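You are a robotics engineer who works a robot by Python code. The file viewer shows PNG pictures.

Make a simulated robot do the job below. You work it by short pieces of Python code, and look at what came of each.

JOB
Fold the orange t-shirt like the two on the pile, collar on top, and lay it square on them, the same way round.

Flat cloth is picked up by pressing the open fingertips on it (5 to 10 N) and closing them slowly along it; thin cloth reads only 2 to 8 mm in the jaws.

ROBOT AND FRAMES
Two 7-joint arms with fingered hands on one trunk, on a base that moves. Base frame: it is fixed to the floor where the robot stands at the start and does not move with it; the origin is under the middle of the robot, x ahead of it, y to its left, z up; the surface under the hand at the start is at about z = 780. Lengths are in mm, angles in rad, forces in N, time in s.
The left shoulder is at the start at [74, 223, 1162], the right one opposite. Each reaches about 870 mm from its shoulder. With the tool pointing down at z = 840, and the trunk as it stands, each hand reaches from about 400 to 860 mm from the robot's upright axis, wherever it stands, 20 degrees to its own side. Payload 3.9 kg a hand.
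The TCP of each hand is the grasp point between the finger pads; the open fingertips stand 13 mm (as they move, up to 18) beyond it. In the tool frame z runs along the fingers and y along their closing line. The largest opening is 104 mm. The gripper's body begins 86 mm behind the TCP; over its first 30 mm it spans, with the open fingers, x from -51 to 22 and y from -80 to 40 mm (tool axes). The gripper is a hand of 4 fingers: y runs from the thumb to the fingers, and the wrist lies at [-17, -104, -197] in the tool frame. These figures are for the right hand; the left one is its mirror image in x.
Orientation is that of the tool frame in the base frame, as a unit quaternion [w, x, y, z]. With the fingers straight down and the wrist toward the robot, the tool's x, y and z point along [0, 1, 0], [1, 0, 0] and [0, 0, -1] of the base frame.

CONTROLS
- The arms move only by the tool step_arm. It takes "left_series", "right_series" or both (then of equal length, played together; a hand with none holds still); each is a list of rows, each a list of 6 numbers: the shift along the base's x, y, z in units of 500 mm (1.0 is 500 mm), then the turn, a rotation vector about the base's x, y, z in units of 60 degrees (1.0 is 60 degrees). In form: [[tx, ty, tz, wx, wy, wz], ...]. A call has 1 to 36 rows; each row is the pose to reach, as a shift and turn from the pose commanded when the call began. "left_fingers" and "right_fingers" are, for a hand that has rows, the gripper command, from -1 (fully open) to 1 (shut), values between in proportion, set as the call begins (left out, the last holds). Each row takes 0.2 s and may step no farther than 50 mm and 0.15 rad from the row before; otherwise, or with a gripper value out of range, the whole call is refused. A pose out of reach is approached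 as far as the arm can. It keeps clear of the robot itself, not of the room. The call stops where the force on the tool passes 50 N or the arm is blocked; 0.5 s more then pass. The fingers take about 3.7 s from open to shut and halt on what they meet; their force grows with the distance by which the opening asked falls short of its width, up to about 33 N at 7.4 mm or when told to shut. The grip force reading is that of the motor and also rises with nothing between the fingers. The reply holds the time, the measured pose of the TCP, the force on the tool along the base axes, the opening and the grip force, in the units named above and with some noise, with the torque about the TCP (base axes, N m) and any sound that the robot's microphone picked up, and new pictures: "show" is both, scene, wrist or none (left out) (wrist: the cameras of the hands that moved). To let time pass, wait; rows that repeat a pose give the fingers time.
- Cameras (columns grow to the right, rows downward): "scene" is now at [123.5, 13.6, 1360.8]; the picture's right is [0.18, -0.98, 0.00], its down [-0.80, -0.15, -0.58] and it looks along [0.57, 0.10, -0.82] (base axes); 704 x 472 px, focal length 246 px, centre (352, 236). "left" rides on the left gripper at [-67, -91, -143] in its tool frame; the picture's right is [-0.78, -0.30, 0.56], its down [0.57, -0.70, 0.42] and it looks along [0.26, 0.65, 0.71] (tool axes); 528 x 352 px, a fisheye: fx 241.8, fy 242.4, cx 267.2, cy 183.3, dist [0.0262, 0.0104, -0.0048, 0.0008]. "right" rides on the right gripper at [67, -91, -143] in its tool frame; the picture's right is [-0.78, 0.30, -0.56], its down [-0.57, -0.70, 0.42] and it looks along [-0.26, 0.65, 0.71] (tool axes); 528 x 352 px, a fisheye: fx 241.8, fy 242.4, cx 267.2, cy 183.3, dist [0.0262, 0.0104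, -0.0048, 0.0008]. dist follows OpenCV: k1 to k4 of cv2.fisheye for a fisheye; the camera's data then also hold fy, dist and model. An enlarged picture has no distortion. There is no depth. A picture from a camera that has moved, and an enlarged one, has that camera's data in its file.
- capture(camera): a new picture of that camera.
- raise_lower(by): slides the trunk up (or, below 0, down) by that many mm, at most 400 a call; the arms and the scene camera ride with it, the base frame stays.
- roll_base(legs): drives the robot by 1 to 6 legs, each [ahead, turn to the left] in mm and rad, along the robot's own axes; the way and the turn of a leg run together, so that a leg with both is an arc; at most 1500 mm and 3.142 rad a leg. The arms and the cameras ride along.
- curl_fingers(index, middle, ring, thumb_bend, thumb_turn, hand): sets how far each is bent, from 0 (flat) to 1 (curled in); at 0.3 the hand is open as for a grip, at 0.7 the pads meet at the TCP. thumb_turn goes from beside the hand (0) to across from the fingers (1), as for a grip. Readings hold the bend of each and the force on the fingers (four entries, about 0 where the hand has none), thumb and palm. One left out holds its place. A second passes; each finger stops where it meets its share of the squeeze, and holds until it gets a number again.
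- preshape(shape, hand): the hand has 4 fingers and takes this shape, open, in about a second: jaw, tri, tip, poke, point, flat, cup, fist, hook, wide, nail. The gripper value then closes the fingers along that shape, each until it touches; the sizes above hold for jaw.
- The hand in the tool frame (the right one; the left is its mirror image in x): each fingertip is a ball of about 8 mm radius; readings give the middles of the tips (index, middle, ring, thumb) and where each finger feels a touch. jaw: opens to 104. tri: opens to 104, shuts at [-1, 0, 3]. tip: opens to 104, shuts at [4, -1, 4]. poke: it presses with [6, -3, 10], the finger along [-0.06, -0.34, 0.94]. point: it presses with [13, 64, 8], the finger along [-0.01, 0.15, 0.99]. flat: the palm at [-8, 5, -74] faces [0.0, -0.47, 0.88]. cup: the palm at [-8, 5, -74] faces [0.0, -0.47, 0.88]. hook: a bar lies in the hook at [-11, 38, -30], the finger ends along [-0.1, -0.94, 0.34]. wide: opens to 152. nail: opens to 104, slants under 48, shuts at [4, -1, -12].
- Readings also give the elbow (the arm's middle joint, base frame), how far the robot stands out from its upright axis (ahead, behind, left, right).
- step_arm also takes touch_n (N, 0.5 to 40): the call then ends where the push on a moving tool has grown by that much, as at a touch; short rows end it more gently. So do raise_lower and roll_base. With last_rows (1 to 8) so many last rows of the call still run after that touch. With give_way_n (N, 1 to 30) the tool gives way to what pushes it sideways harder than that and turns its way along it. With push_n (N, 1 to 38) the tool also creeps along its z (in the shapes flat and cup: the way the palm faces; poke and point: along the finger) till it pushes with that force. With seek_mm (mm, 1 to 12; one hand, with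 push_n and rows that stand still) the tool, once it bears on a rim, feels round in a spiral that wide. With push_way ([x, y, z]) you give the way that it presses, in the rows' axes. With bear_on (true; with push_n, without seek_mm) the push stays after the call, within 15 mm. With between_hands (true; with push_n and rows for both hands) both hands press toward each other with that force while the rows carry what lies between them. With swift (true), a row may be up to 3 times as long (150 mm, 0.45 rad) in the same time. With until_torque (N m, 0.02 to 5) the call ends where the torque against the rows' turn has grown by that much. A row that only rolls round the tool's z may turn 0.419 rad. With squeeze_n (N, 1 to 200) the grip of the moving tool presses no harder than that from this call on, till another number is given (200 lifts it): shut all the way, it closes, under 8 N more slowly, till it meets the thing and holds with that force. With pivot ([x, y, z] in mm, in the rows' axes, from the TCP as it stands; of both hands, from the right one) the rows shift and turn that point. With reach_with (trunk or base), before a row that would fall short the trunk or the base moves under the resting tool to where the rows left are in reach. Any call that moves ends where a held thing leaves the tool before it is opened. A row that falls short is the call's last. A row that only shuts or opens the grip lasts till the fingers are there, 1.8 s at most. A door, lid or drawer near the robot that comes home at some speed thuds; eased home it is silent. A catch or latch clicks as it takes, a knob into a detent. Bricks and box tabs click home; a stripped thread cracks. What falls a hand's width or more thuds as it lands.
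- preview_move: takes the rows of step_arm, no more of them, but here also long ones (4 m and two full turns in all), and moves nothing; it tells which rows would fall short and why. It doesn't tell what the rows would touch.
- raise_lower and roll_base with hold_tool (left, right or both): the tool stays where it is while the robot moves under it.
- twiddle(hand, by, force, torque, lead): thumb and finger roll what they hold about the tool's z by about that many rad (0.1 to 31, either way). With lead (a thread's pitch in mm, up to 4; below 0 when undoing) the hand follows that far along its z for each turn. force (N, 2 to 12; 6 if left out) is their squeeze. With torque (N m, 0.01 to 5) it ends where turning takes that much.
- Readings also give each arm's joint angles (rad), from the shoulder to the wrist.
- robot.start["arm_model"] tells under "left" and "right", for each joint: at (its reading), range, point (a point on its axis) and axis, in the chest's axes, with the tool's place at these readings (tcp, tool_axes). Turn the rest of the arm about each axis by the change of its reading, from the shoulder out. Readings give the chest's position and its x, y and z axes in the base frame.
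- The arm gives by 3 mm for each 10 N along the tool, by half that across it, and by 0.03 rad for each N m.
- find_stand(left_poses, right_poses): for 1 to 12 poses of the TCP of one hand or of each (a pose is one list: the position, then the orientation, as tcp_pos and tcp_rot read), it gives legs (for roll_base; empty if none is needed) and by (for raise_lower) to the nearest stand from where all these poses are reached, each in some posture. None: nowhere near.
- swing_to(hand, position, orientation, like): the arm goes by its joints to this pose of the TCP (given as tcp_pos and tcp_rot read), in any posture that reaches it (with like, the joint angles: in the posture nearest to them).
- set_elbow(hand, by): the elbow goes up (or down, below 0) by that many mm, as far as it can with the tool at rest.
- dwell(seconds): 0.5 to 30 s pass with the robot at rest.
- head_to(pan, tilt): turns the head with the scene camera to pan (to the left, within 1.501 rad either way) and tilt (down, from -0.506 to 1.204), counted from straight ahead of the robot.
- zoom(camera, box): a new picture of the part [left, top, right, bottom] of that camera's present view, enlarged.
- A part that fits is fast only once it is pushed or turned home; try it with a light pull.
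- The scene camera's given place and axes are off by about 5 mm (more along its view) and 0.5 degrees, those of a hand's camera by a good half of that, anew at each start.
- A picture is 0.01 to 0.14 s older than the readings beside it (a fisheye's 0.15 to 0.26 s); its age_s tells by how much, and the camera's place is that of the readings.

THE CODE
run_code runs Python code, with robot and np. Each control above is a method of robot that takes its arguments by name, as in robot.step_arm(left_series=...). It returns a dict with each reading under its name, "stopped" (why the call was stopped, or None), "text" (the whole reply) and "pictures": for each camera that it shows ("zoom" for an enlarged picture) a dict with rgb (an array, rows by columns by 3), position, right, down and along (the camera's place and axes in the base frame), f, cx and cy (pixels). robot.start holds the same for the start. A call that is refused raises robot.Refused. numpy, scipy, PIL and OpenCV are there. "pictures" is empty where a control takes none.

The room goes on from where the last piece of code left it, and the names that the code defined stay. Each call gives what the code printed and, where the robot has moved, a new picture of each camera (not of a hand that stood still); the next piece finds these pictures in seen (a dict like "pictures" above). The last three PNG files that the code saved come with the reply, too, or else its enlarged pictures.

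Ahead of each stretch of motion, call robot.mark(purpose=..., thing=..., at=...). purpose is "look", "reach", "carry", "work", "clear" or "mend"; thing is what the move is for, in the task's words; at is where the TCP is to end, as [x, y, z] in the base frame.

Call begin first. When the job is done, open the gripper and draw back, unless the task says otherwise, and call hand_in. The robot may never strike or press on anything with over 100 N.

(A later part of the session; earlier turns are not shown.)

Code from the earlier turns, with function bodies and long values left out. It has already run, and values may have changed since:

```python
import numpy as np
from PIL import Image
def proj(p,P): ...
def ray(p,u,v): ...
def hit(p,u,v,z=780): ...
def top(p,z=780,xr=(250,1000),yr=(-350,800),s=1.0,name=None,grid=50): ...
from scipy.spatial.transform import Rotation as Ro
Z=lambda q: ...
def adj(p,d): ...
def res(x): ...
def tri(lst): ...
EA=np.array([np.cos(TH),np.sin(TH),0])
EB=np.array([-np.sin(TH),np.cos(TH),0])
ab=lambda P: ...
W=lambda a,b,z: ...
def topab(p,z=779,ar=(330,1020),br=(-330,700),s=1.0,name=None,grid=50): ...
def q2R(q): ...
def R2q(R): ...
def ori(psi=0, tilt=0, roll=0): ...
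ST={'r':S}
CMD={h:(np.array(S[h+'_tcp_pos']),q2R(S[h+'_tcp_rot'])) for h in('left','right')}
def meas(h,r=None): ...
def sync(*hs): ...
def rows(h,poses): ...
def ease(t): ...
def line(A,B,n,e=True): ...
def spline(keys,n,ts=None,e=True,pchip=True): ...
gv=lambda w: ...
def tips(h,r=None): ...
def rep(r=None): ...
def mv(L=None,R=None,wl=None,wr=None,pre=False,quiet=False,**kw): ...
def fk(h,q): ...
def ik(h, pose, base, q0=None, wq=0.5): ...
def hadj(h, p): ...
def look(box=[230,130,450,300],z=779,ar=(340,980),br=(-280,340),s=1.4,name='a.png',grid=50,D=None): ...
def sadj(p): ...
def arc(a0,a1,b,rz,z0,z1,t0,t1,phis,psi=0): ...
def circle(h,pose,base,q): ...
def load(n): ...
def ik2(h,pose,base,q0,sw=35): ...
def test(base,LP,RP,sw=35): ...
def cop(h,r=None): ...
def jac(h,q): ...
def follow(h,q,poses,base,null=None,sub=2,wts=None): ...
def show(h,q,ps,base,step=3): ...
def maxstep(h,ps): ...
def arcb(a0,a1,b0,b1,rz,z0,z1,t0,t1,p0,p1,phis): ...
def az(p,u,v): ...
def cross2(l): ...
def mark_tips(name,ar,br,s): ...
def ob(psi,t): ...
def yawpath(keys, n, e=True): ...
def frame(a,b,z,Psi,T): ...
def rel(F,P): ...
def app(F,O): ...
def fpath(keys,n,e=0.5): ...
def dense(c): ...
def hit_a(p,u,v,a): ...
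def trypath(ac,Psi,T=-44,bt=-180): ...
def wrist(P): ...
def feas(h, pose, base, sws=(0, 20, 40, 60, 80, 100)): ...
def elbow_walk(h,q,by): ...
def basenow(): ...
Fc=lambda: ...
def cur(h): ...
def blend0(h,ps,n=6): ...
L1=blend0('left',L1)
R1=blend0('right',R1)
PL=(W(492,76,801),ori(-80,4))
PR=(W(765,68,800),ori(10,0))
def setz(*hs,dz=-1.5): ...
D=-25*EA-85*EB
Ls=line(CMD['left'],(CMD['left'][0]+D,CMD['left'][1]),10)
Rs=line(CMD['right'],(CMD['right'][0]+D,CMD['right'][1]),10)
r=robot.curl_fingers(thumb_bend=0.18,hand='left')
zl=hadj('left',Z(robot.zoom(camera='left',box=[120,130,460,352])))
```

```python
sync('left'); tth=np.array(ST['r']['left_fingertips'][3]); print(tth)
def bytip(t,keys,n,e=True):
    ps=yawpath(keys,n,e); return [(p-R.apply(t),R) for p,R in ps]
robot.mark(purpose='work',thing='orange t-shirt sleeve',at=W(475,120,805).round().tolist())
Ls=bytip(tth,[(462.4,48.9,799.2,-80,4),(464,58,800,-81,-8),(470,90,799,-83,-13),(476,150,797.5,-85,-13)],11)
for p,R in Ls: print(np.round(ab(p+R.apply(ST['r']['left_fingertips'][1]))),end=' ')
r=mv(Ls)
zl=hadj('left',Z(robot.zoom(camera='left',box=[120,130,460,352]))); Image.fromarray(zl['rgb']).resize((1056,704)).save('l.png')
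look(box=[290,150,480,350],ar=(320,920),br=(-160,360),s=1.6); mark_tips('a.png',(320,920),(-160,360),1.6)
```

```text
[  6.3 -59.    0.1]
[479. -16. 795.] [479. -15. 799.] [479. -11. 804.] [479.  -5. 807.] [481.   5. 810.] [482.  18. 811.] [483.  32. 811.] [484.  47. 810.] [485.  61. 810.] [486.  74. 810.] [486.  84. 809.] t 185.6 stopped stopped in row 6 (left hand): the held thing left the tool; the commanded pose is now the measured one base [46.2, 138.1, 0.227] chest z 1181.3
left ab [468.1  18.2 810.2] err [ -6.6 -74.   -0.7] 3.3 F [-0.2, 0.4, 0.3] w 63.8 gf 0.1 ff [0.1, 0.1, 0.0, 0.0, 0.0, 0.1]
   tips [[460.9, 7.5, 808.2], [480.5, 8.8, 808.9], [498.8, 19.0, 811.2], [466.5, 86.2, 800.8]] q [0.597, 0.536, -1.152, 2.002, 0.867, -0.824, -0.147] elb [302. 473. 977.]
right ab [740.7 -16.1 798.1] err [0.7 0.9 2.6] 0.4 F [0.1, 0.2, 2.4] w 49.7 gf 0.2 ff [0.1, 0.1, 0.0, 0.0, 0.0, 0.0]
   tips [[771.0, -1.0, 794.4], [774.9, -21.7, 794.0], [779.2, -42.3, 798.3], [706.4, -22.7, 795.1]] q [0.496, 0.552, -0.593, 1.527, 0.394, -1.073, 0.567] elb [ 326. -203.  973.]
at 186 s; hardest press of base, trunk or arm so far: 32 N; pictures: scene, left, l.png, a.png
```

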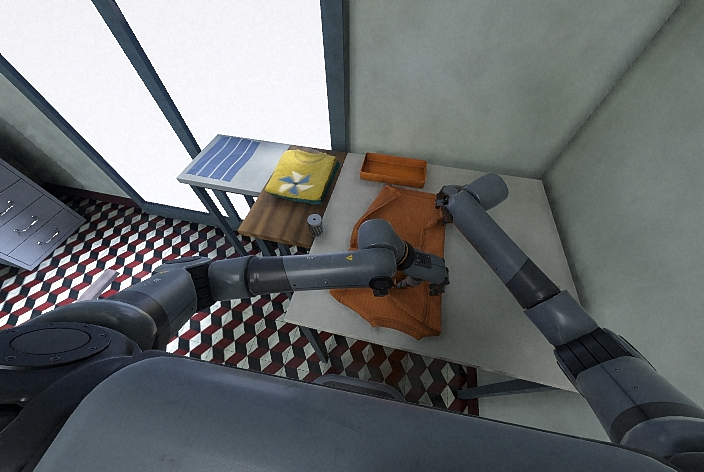

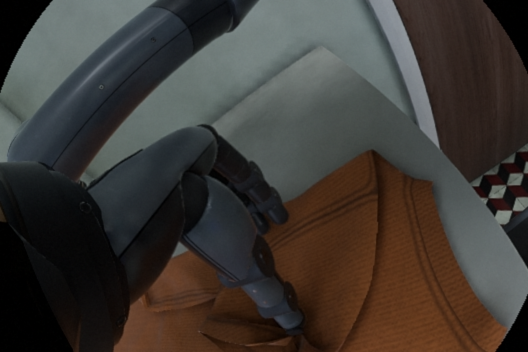

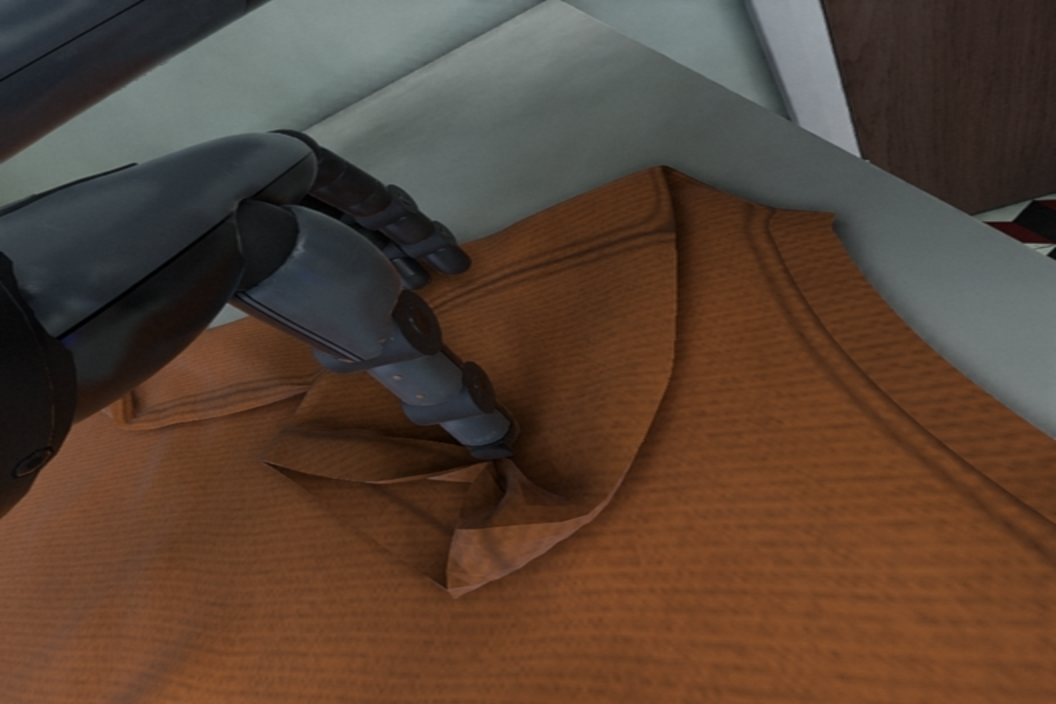

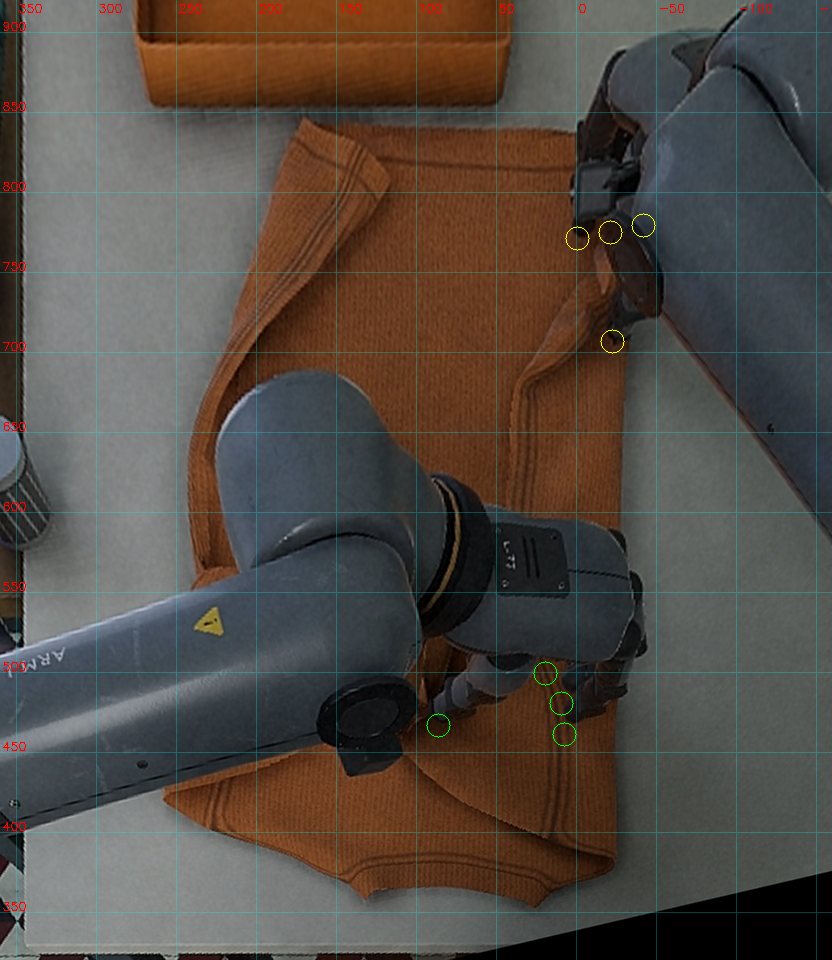

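```python
sync('left'); tth=np.array(ST['r']['left_fingertips'][3]); print(tth,cur('left'))
Ls=bytip(tth,[(466.5,86.2,800.8,-82.5,-11),(470,120,800,-84,-11),(474,152,799,-85,-11)],6)
r=mv(Ls)
zl=hadj('left',Z(robot.zoom(camera='left',box=[120,130,460,352]))); Image.fromarray(zl['rgb']).resize((1056,704)).save('l.png')
look(box=[290,150,480,350],ar=(320,920),br=(-160,360),s=1.6); mark_tips('a.png',(320,920),(-160,360),1.6)
```

```text
[  7.9 -68.1  -4.5] ((np.float64(468.1), np.float64(18.2), np.float64(810.2), np.float64(-82.0), np.float64(-11.7)), np.float64(-0.1))
t 187.5 stopped None base [46.2, 138.1, 0.227] chest z 1181.3
left ab [472.9  83.7 807.2] err [ 0.8 -0.2 -0.4] 0.4 F [-0.2, 0.0, 0.3] w 63.8 gf 0.0 ff [0.0, 0.0, 0.0, 0.1, 0.0, 0.0]
   tips [[465.1, 73.3, 805.1], [484.7, 73.8, 805.8], [503.5, 83.1, 808.2], [476.0, 151.2, 798.2]] q [0.586, 0.735, -1.101, 2.086, 1.082, -0.792, -0.33] elb [ 290.  523. 1003.]
right ab [740.9 -16.4 797.8] err [0.9 0.6 2.3] 0.4 F [-0.1, 0.3, 2.5] w 49.9 gf 0.0 ff [0.0, 0.0, 0.0, 0.1, 0.0, 0.0]
   tips [[771.2, -1.2, 794.1], [775.0, -21.9, 793.7], [779.4, -42.6, 798.0], [706.6, -22.9, 794.8]] q [0.496, 0.552, -0.593, 1.527, 0.396, -1.075, 0.567] elb [ 326. -203.  973.]
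at 187 s; hardest press of base, trunk or arm so far: 32 N; pictures: scene, left, l.png, a.png
```

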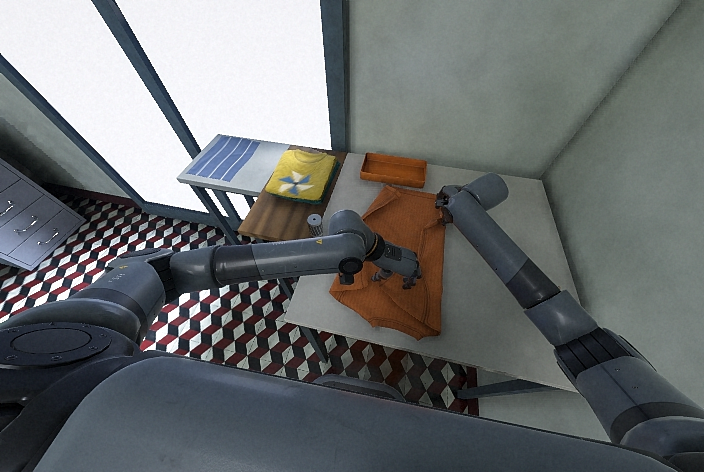

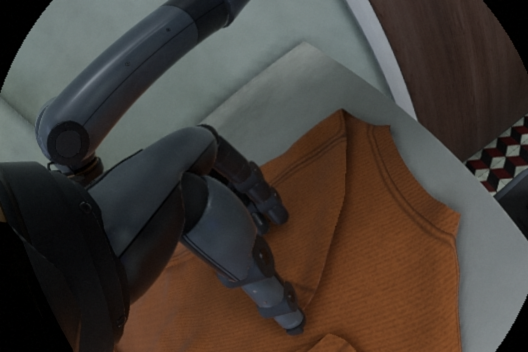

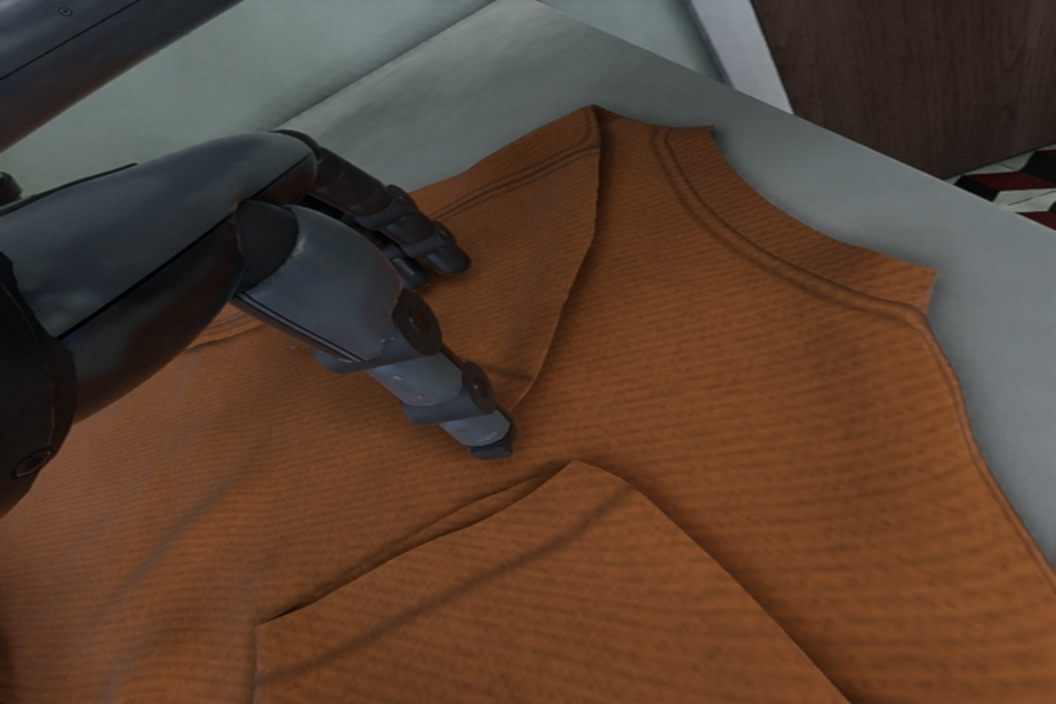

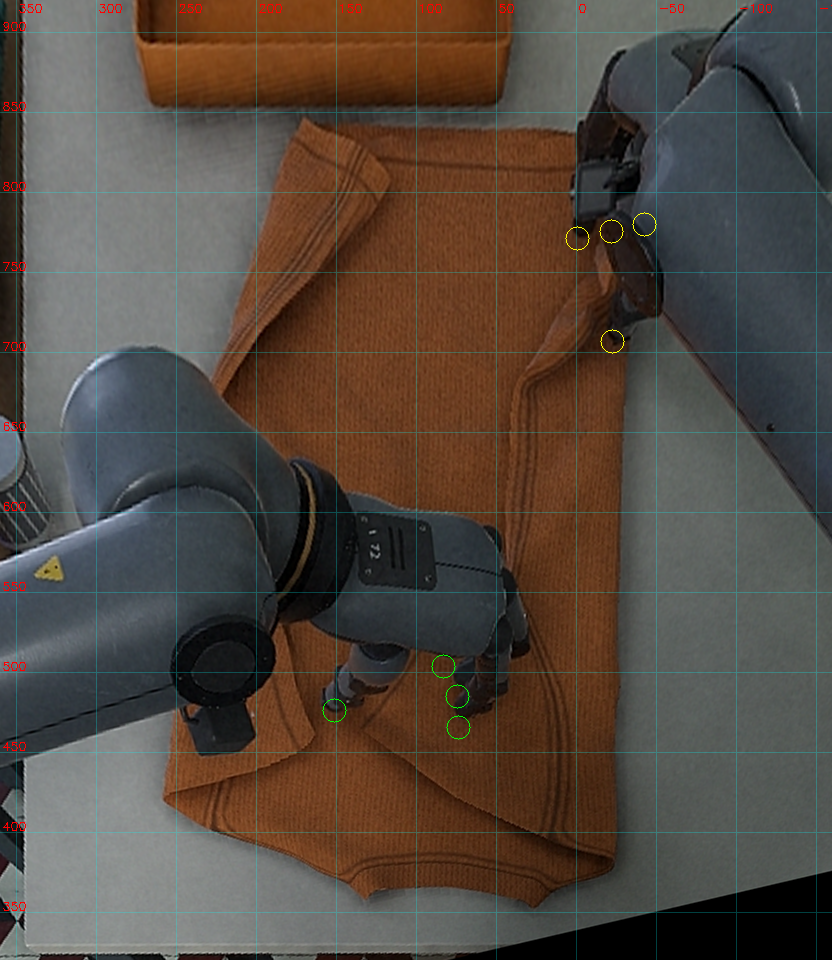

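```python
robot.mark(purpose='work',thing='orange t-shirt sleeve',at=W(480,245,805).round().tolist())
Ls=bytip(tth,[(474,152,799,-85,-11),(475,165,796.5,-85,-11.5),(477,230,797,-86,-13),(479,305,797,-87,-13)],13)
r=mv(Ls)
zl=hadj('left',Z(robot.zoom(camera='left',box=[120,130,460,352]))); Image.fromarray(zl['rgb']).resize((1056,704)).save('l.png')
look(box=[270,150,470,350],ar=(320,920),br=(-120,400),s=1.6); mark_tips('a.png',(320,920),(-120,400),1.6)
```

```text
t 190.5 stopped None base [46.2, 138.1, 0.227] chest z 1181.3
left ab [475.3 236.4 807.8] err [ 0.6 -0.9 -0.1] 0.2 F [-0.2, 0.0, 0.3] w 63.8 gf 0.0 ff [0.0, 0.0, 0.0, 0.1, 0.0, 0.1]
   tips [[467.1, 226.3, 806.0], [486.7, 226.0, 806.8], [505.9, 234.6, 809.0], [481.1, 303.4, 796.7]] q [0.443, 1.143, -0.871, 2.147, 1.684, -0.77, -0.894] elb [ 227.  606. 1070.]
right ab [740.8 -16.4 797.7] err [0.8 0.6 2.2] 0.4 F [-0.3, 0.3, 2.2] w 50.4 gf 0.1 ff [0.1, 0.0, 0.1, 0.0, 0.0, 0.0]
   tips [[771.0, -1.3, 794.0], [774.9, -22.0, 793.6], [779.3, -42.7, 797.9], [706.5, -23.0, 794.7]] q [0.496, 0.552, -0.593, 1.527, 0.396, -1.075, 0.567] elb [ 326. -203.  973.]
at 191 s; hardest press of base, trunk or arm so far: 32 N; pictures: scene, left, l.png, a.png
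```

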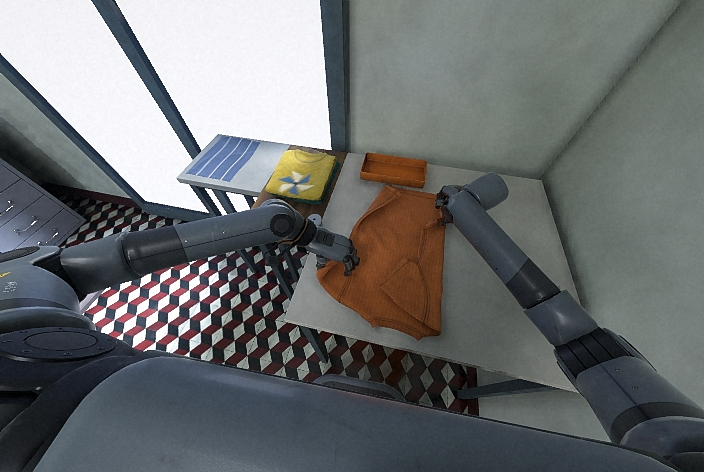

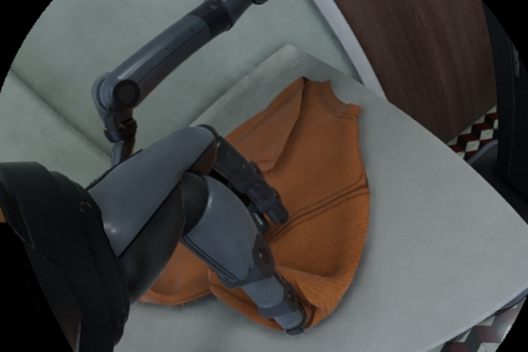

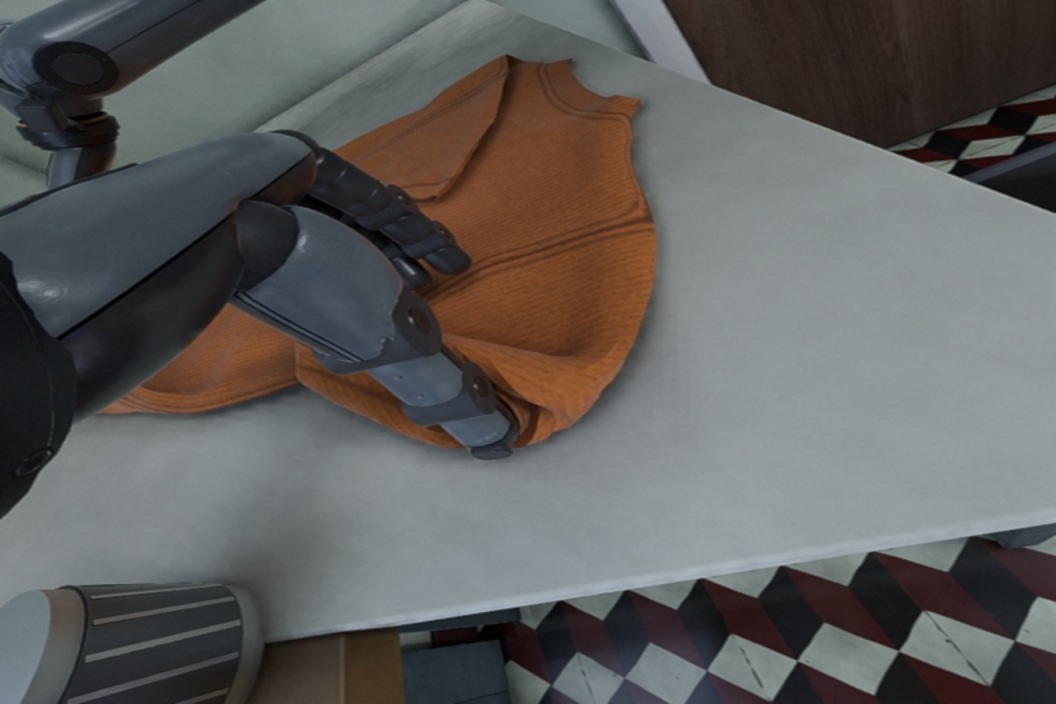

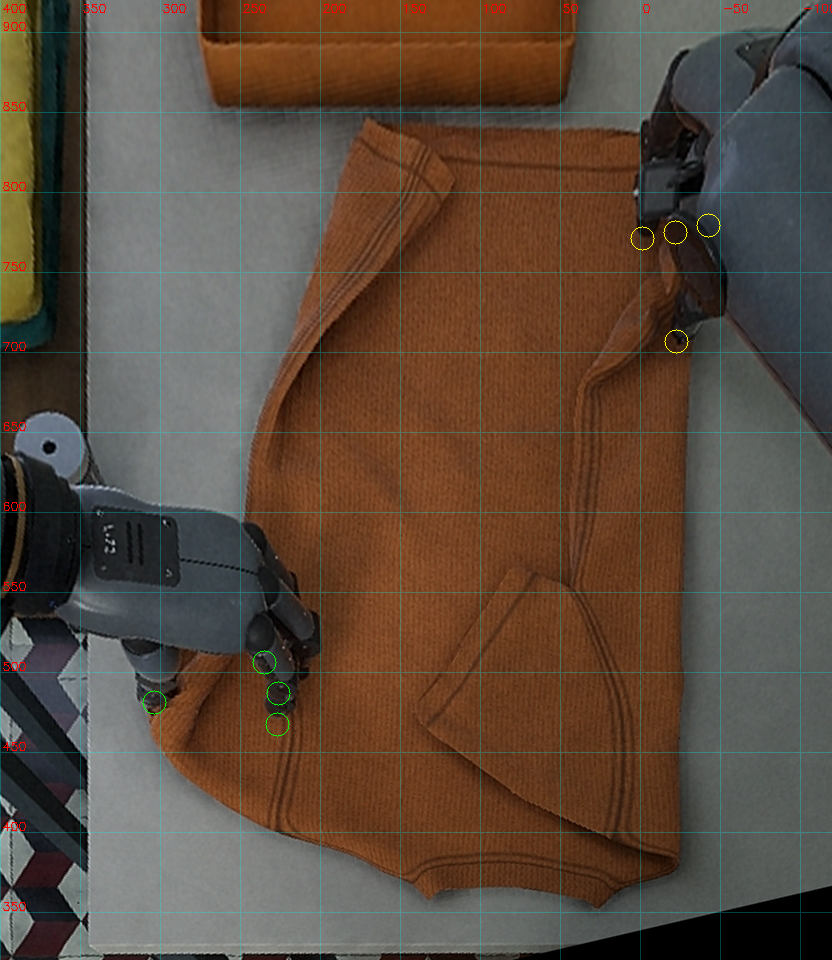

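```python
robot.mark(purpose='reach',thing='orange t-shirt',at=W(775,-42,800).round().tolist())
Ls=bytip(tth,[(479,305,797,-87,-13),(480,335,798,-88,-9),(481,368,806,-88,-3)],8)
for p,R in Ls: print(np.round(ab(p+R.apply(ST['r']['left_fingertips'][1]))),end=' ')
sync('right')
Rs=yawpath([(740.8,-16.4,797.7,10,0),(744,-19,818,10,0),(772,-44,835,8,0)],8)
r=mv(Ls,Rs,wr=66)
zl=hadj('left',Z(robot.zoom(camera='left',box=[120,130,460,352]))); Image.fromarray(zl['rgb']).resize((1056,704)).save('l.png')
zr=hadj('right',Z(robot.zoom(camera='right',box=[120,150,400,352])))
topab(zr,z=790,ar=(680,880),br=(-120,100),s=4,name='r.png',grid=20); mark_tips('r.png',(680,880),(-120,100),4)
look(box=[270,150,470,350],ar=(320,920),br=(-120,400),s=1.6); mark_tips('a.png',(320,920),(-120,400),1.6)
```

```text
[486. 232. 806.] [486. 240. 805.] [486. 249. 804.] [486. 258. 802.] [486. 268. 801.] [486. 277. 801.] [487. 284. 802.] [487. 289. 802.] t 193.1 stopped None base [46.2, 138.1, 0.227] chest z 1181.3
left ab [475.7 299.2 804.4] err [ 0.2 -0.4 -0.7] 0.3 F [-0.2, -0.2, 0.6] w 63.8 gf 0.1 ff [0.1, 0.1, 0.0, 0.0, 0.1, 0.0]
   tips [[467.3, 289.6, 801.0], [487.0, 288.9, 801.5], [506.3, 296.8, 804.9], [482.4, 367.0, 805.1]] q [0.464, 1.25, -0.866, 2.157, 1.648, -0.873, -0.871] elb [ 220.  619. 1098.]
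right ab [772.4 -44.3 834.1] err [ 0.4 -0.3 -0.9] 0.2 F [-0.2, -0.3, 0.0] w 68.4 gf 0.1 ff [0.1, 0.1, 0.0, 0.0, 0.0, 0.0]
   tips [[811.2, -27.1, 829.6], [814.8, -48.8, 831.0], [817.5, -72.2, 834.0], [730.5, -50.9, 831.8]] q [0.586, 0.576, -0.539, 1.461, 0.478, -1.119, 0.52] elb [ 348. -205.  993.]
at 194 s; hardest press of base, trunk or arm so far: 32 N; pictures: scene, right, left, l.png, r.png, a.png
```

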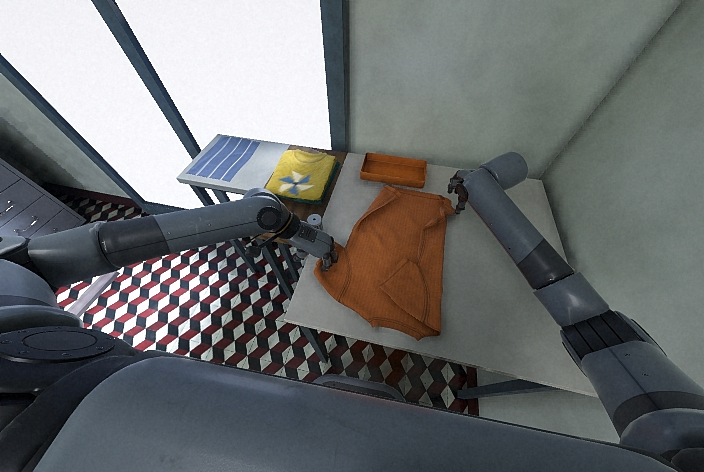

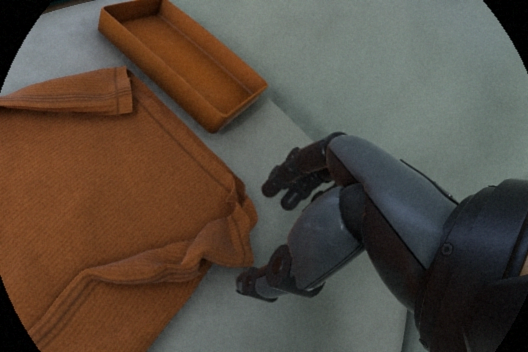

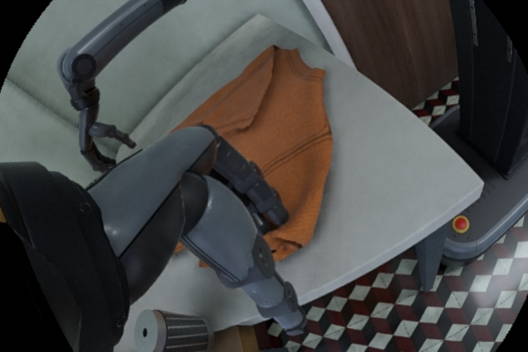

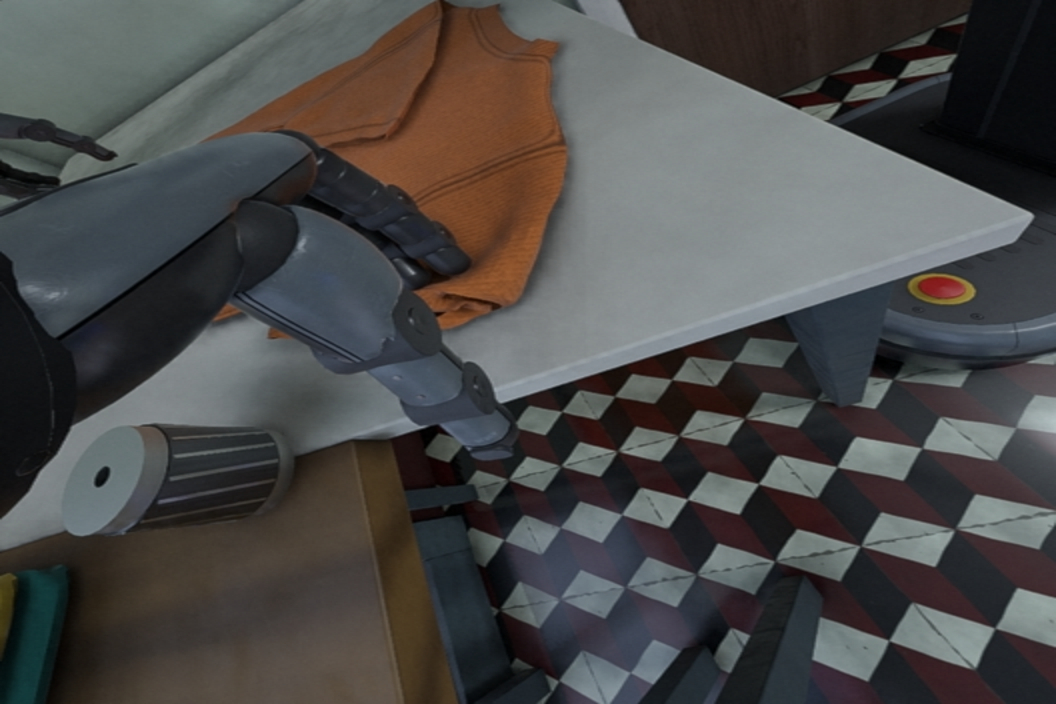

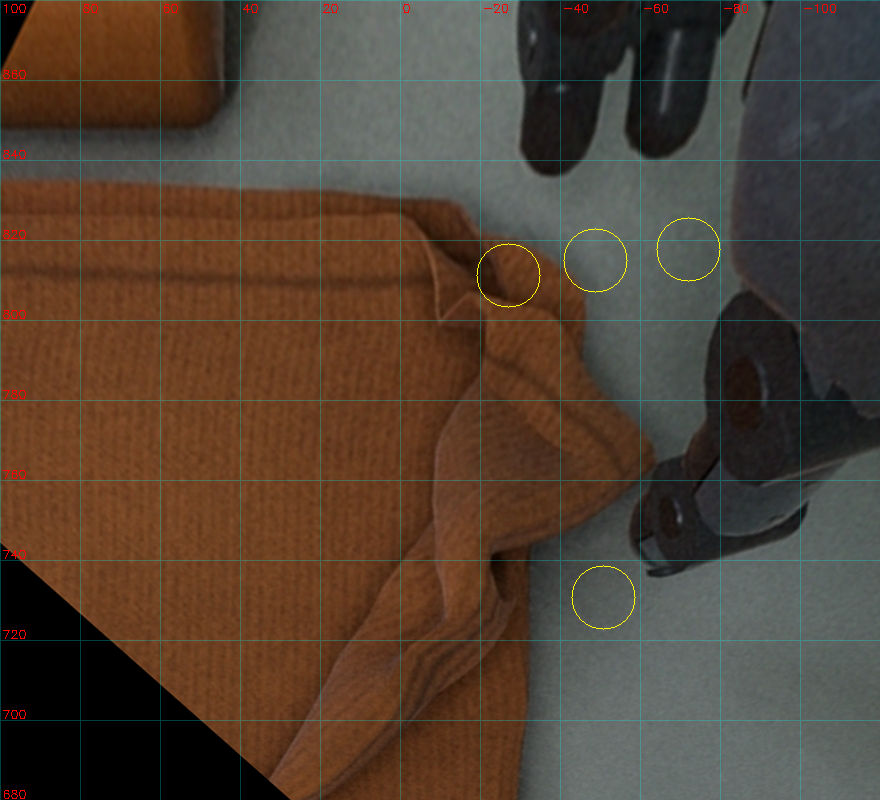

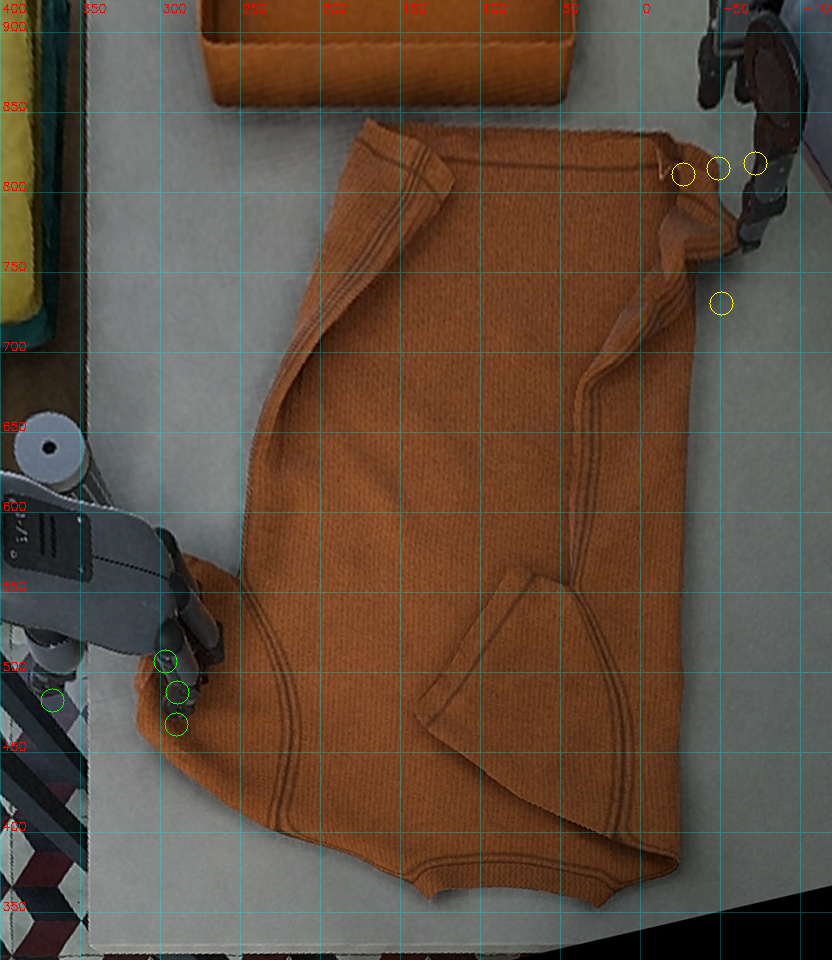

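```python
zl=hadj('left',Z(robot.zoom(camera='left',box=[235,205,335,285]))); Image.fromarray(zl['rgb']).resize((1056,1056*zl['rgb'].shape[0]//zl['rgb'].shape[1])).save('l.png')
zr=hadj('right',Z(robot.zoom(camera='right',box=[170,165,290,295]))); Image.fromarray(zr['rgb']).resize((900,900*zr['rgb'].shape[0]//zr['rgb'].shape[1])).save('r.png')
zs=sadj(Z(robot.zoom(camera='scene',box=[295,230,365,300]))); topab(zs,z=782,ar=(400,620),br=(200,400),s=4,name='a.png',grid=20); mark_tips('a.png',(400,620),(200,400),4)
```

```text
at 194 s; hardest press of base, trunk or arm so far: 32 N; pictures: l.png, r.png, a.png
```

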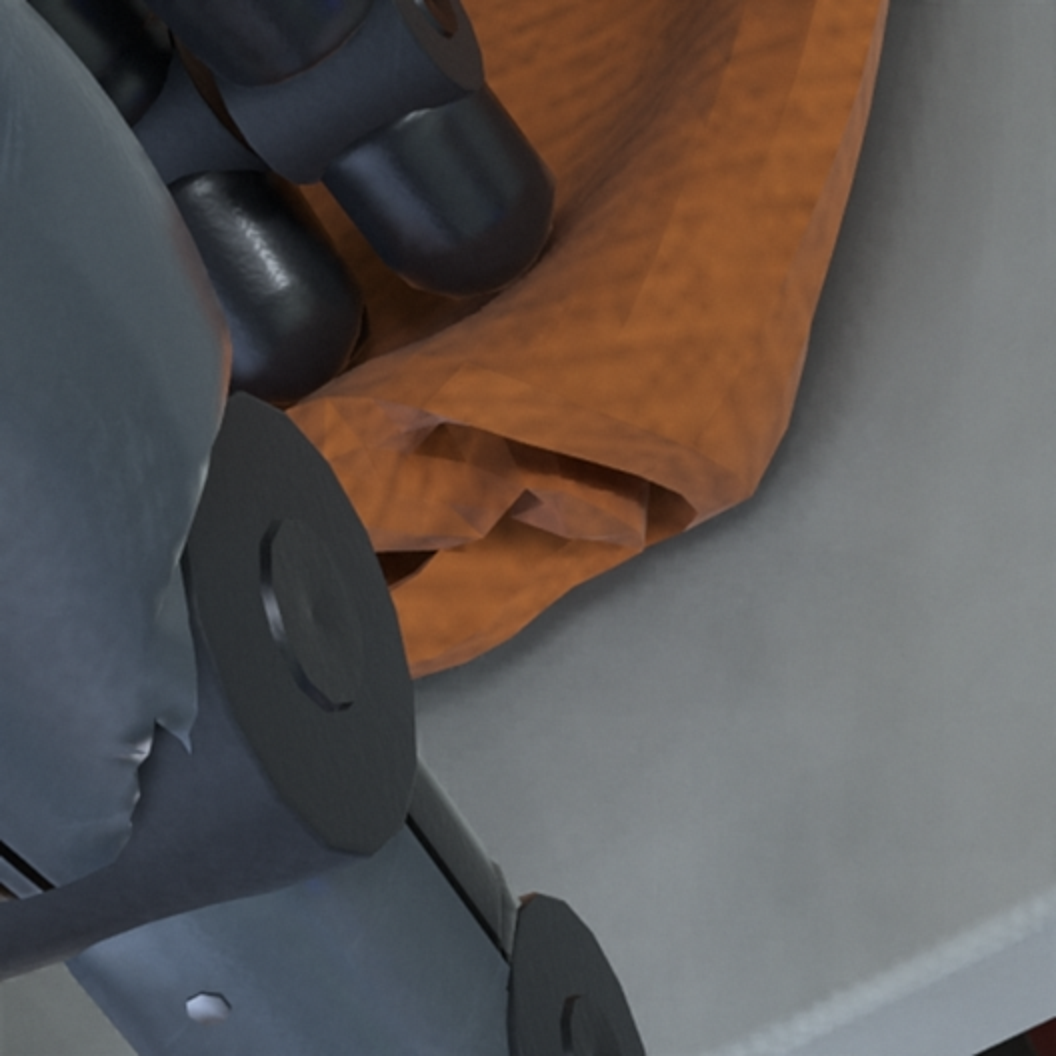

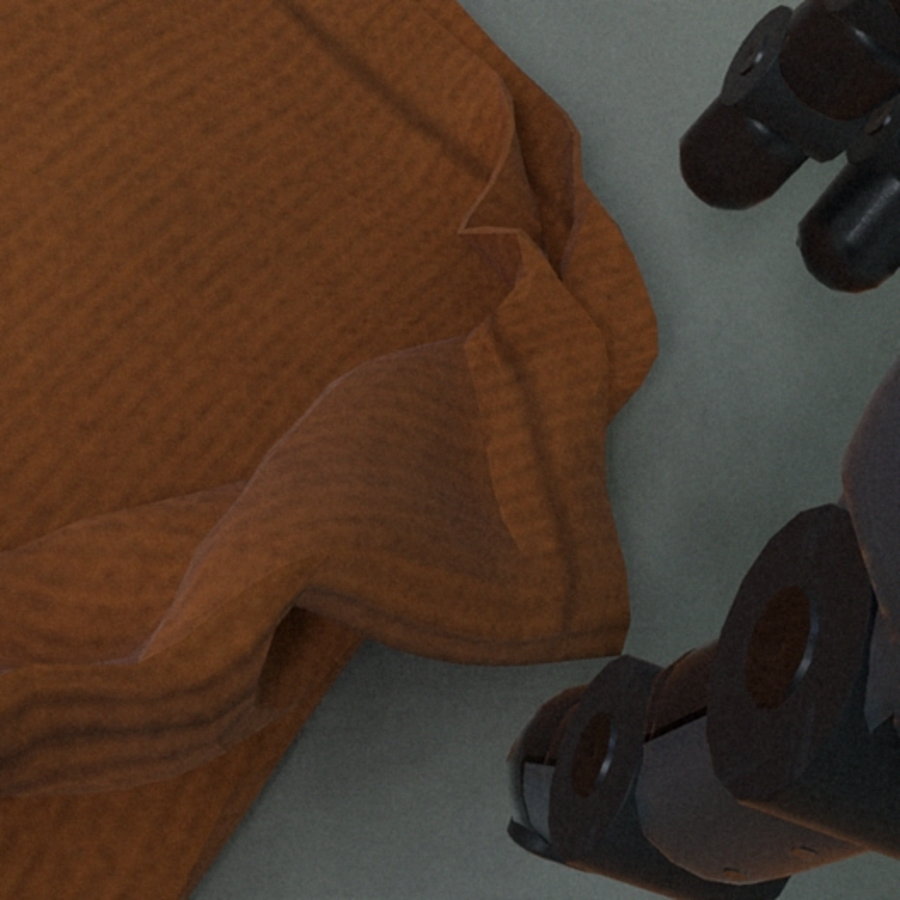

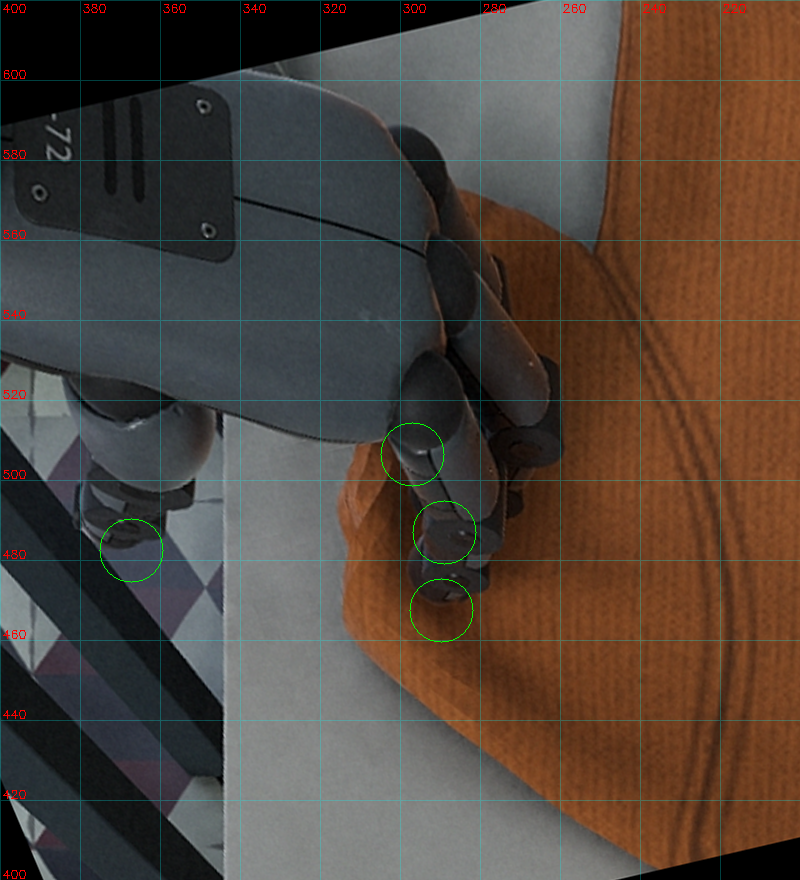

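```python
robot.mark(purpose='reach',thing='orange t-shirt hem corner',at=W(762,-52,794).round().tolist())
Rs=yawpath([(772,-44,835,8,0),(764,-51,818,-6,0),(762,-52,799,-8,0)],7)
Ls=line(CMD['left'],(W(484,304,812),ori(-90,0)),7)
r=mv(Ls,Rs,wl=38,wr=31)
zr=hadj('right',Z(robot.zoom(camera='right',box=[170,150,330,310]))); Image.fromarray(zr['rgb']).resize((900,900*zr['rgb'].shape[0]//zr['rgb'].shape[1])).save('r.png')
topab(zr,z=786,ar=(700,860),br=(-110,50),s=5,name='a.png',grid=20); mark_tips('a.png',(700,860),(-110,50),5)
```

```text
t 195.6 stopped None base [46.2, 138.1, 0.227] chest z 1181.3
left ab [485.  303.7 811.3] err [ 1.  -0.3 -0.7] 0.3 F [-0.2, 0.0, 0.6] w 37.4 gf 0.0 ff [0.0, 0.1, 0.0, 0.0, 0.0, 0.0]
   tips [[476.5, 276.6, 807.0], [496.3, 277.0, 807.5], [517.7, 276.6, 811.6], [485.3, 331.9, 808.5]] q [0.52, 1.232, -0.876, 2.138, 1.634, -0.946, -0.859] elb [ 232.  616. 1100.]
right ab [761.6 -51.4 798.2] err [-0.4  0.6 -0.8] 0.2 F [-0.1, -0.2, 0.2] w 30.7 gf 0.0 ff [0.0, 0.1, 0.1, 0.0, 0.1, 0.1]
   tips [[785.8, -46.1, 793.5], [783.0, -65.3, 794.4], [779.9, -84.4, 797.7], [738.6, -48.1, 795.4]] q [0.525, 0.496, -0.552, 1.421, 0.232, -1.161, 0.829] elb [ 334. -187.  971.]
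at 196 s; hardest press of base, trunk or arm so far: 32 N; pictures: scene, right, left, r.png, a.png
```

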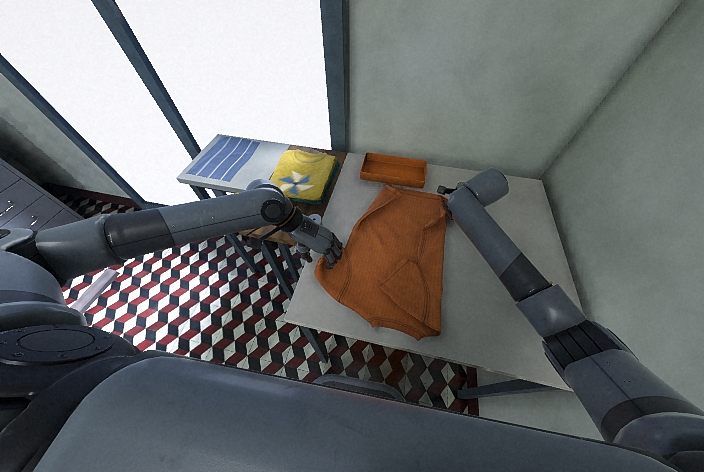

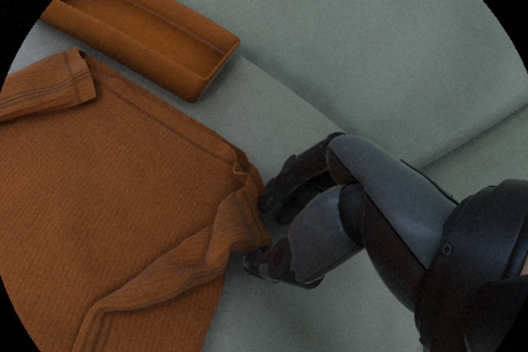

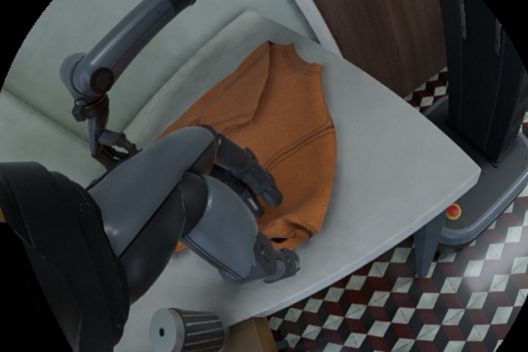

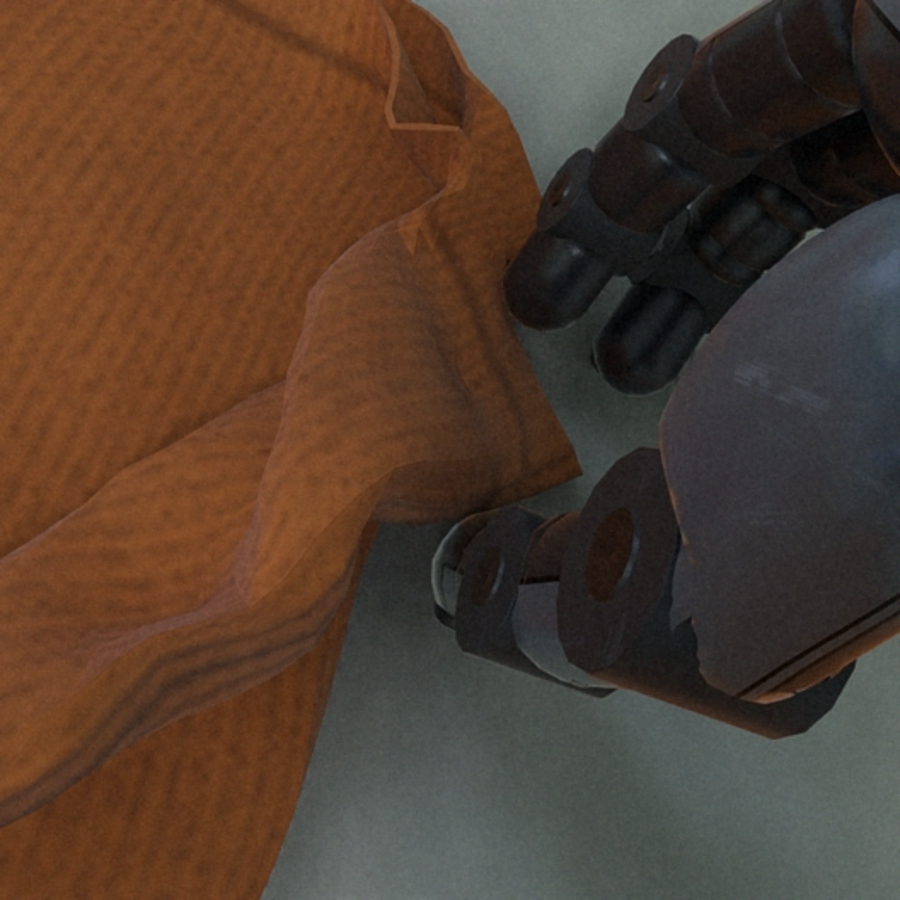

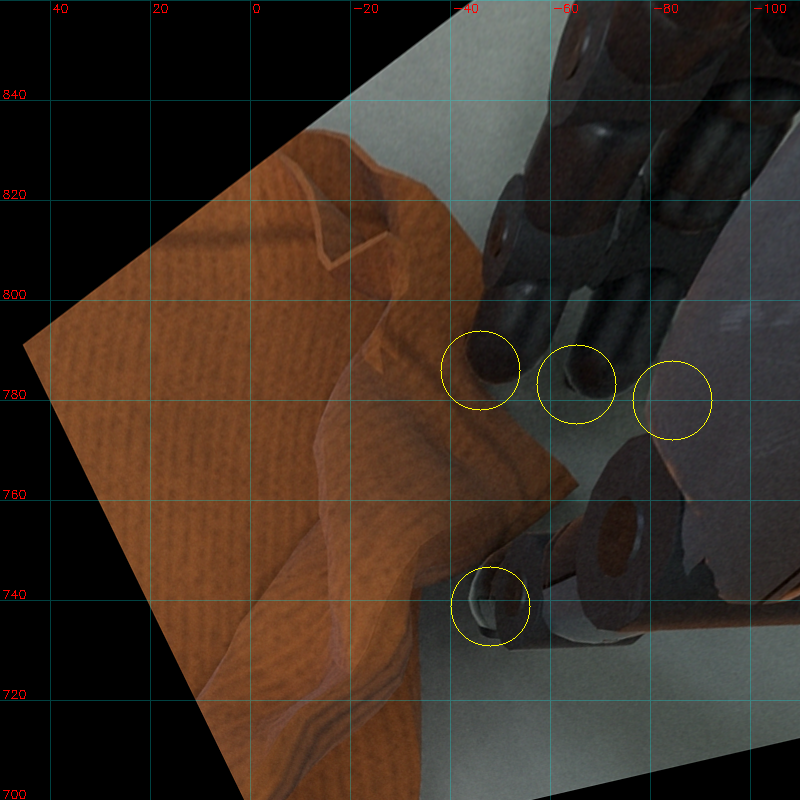

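```python
robot.mark(purpose='work',thing='orange t-shirt hem corner',at=W(814,40,800).round().tolist())
P=CMD['right']
r=mv(None,[P]*5,push_n=6); setz('right',dz=-2); P=CMD['right']; print(cop('right'))
r=mv(None,[P]*7,wr=0,push_n=6); setz('right',dz=-3)
Rs=yawpath([(762,-52,ab(CMD['right'][0])[2],-8,0),(765,-47,812,-8,-2),(778,-25,830,-11,-5)],5)
r=mv(None,Rs)
zr=hadj('right',Z(robot.zoom(camera='right',box=[130,130,370,330]))); Image.fromarray(zr['rgb']).resize((900,900*zr['rgb'].shape[0]//zr['rgb'].shape[1])).save('r.png')
```

```text
t 197.1 stopped None base [46.2, 138.1, 0.227] chest z 1181.3
left ab [484.2 303.7 811.4] err [ 0.2 -0.3 -0.6] 0.2 F [-0.1, 0.2, 0.3] w 37.4 gf 0.0 ff [0.0, 0.1, 0.0, 0.0, 0.0, 0.0]
   tips [[475.7, 276.6, 807.1], [495.5, 277.1, 807.7], [516.9, 276.6, 811.7], [484.5, 331.9, 808.5]] q [0.52, 1.232, -0.876, 2.136, 1.634, -0.944, -0.859] elb [ 232.  616. 1099.]
right ab [762.4 -52.2 793.2] err [ 0.4 -0.2 -5.8] 0.4 F [0.4, -0.8, 6.5] w 29.8 gf 0.1 ff [0.0, 0.0, 0.0, 0.1, 0.7, 0.0]
   tips [[786.6, -46.8, 788.6], [783.8, -66.0, 789.4], [780.7, -85.2, 792.7], [739.4, -48.8, 790.3]] q [0.522, 0.49, -0.555, 1.403, 0.225, -1.14, 0.831] elb [ 334. -186.  970.]
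[14.4 11.6]
t 200.3 stopped None base [46.2, 138.1, 0.227] chest z 1181.7
left ab [484.2 303.9 811.6] err [ 0.2 -0.1 -0.4] 0.2 F [0.0, 0.1, 0.2] w 37.4 gf 0.0 ff [0.0, 0.1, 0.0, 0.0, 0.1, 0.0]
   tips [[475.7, 276.8, 807.3], [495.5, 277.3, 807.9], [516.9, 276.8, 811.9], [484.5, 332.1, 808.7]] q [0.52, 1.232, -0.876, 2.138, 1.634, -0.944, -0.859] elb [ 232.  616. 1100.]
right ab [762.3 -51.5 793.3] err [0.3 0.5 2.1] 0.4 F [-1.5, 0.1, 6.3] w 0.0 gf 17.3 ff [0.1, 0.0, 0.1, 0.0, 0.1, 0.1]
   tips [[768.0, -45.0, 787.7], [761.2, -62.1, 789.8], [759.6, -80.1, 793.4], [754.9, -52.2, 788.9]] q [0.524, 0.49, -0.555, 1.403, 0.225, -1.14, 0.831] elb [ 334. -186.  970.]
t 201.7 stopped None base [46.2, 138.1, 0.227] chest z 1181.6
left ab [485.1 303.8 811.3] err [ 1.1 -0.2 -0.7] 0.4 F [-0.2, 0.2, 0.5] w 37.4 gf 0.0 ff [0.0, 0.0, 0.0, 0.0, 0.0, 0.0]
   tips [[476.6, 276.6, 807.0], [496.4, 277.1, 807.5], [517.8, 276.8, 811.6], [485.3, 332.0, 808.4]] q [0.52, 1.232, -0.876, 2.138, 1.634, -0.944, -0.859] elb [ 231.  616. 1100.]
right ab [777.7 -25.  829. ] err [-0.3 -0.  -1. ] 0.1 F [-0.1, -0.3, 0.1] w 0.0 gf 18.6 ff [0.1, 0.0, 0.0, 0.0, 0.0, 0.0]
   tips [[784.3, -19.1, 823.7], [776.4, -35.7, 825.6], [773.4, -53.4, 829.4], [772.0, -24.9, 824.0]] q [0.569, 0.442, -0.569, 1.419, 0.103, -1.196, 0.935] elb [ 345. -170.  973.]
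at 202 s; hardest press of base, trunk or arm so far: 32 N; pictures: scene, right, r.png
```

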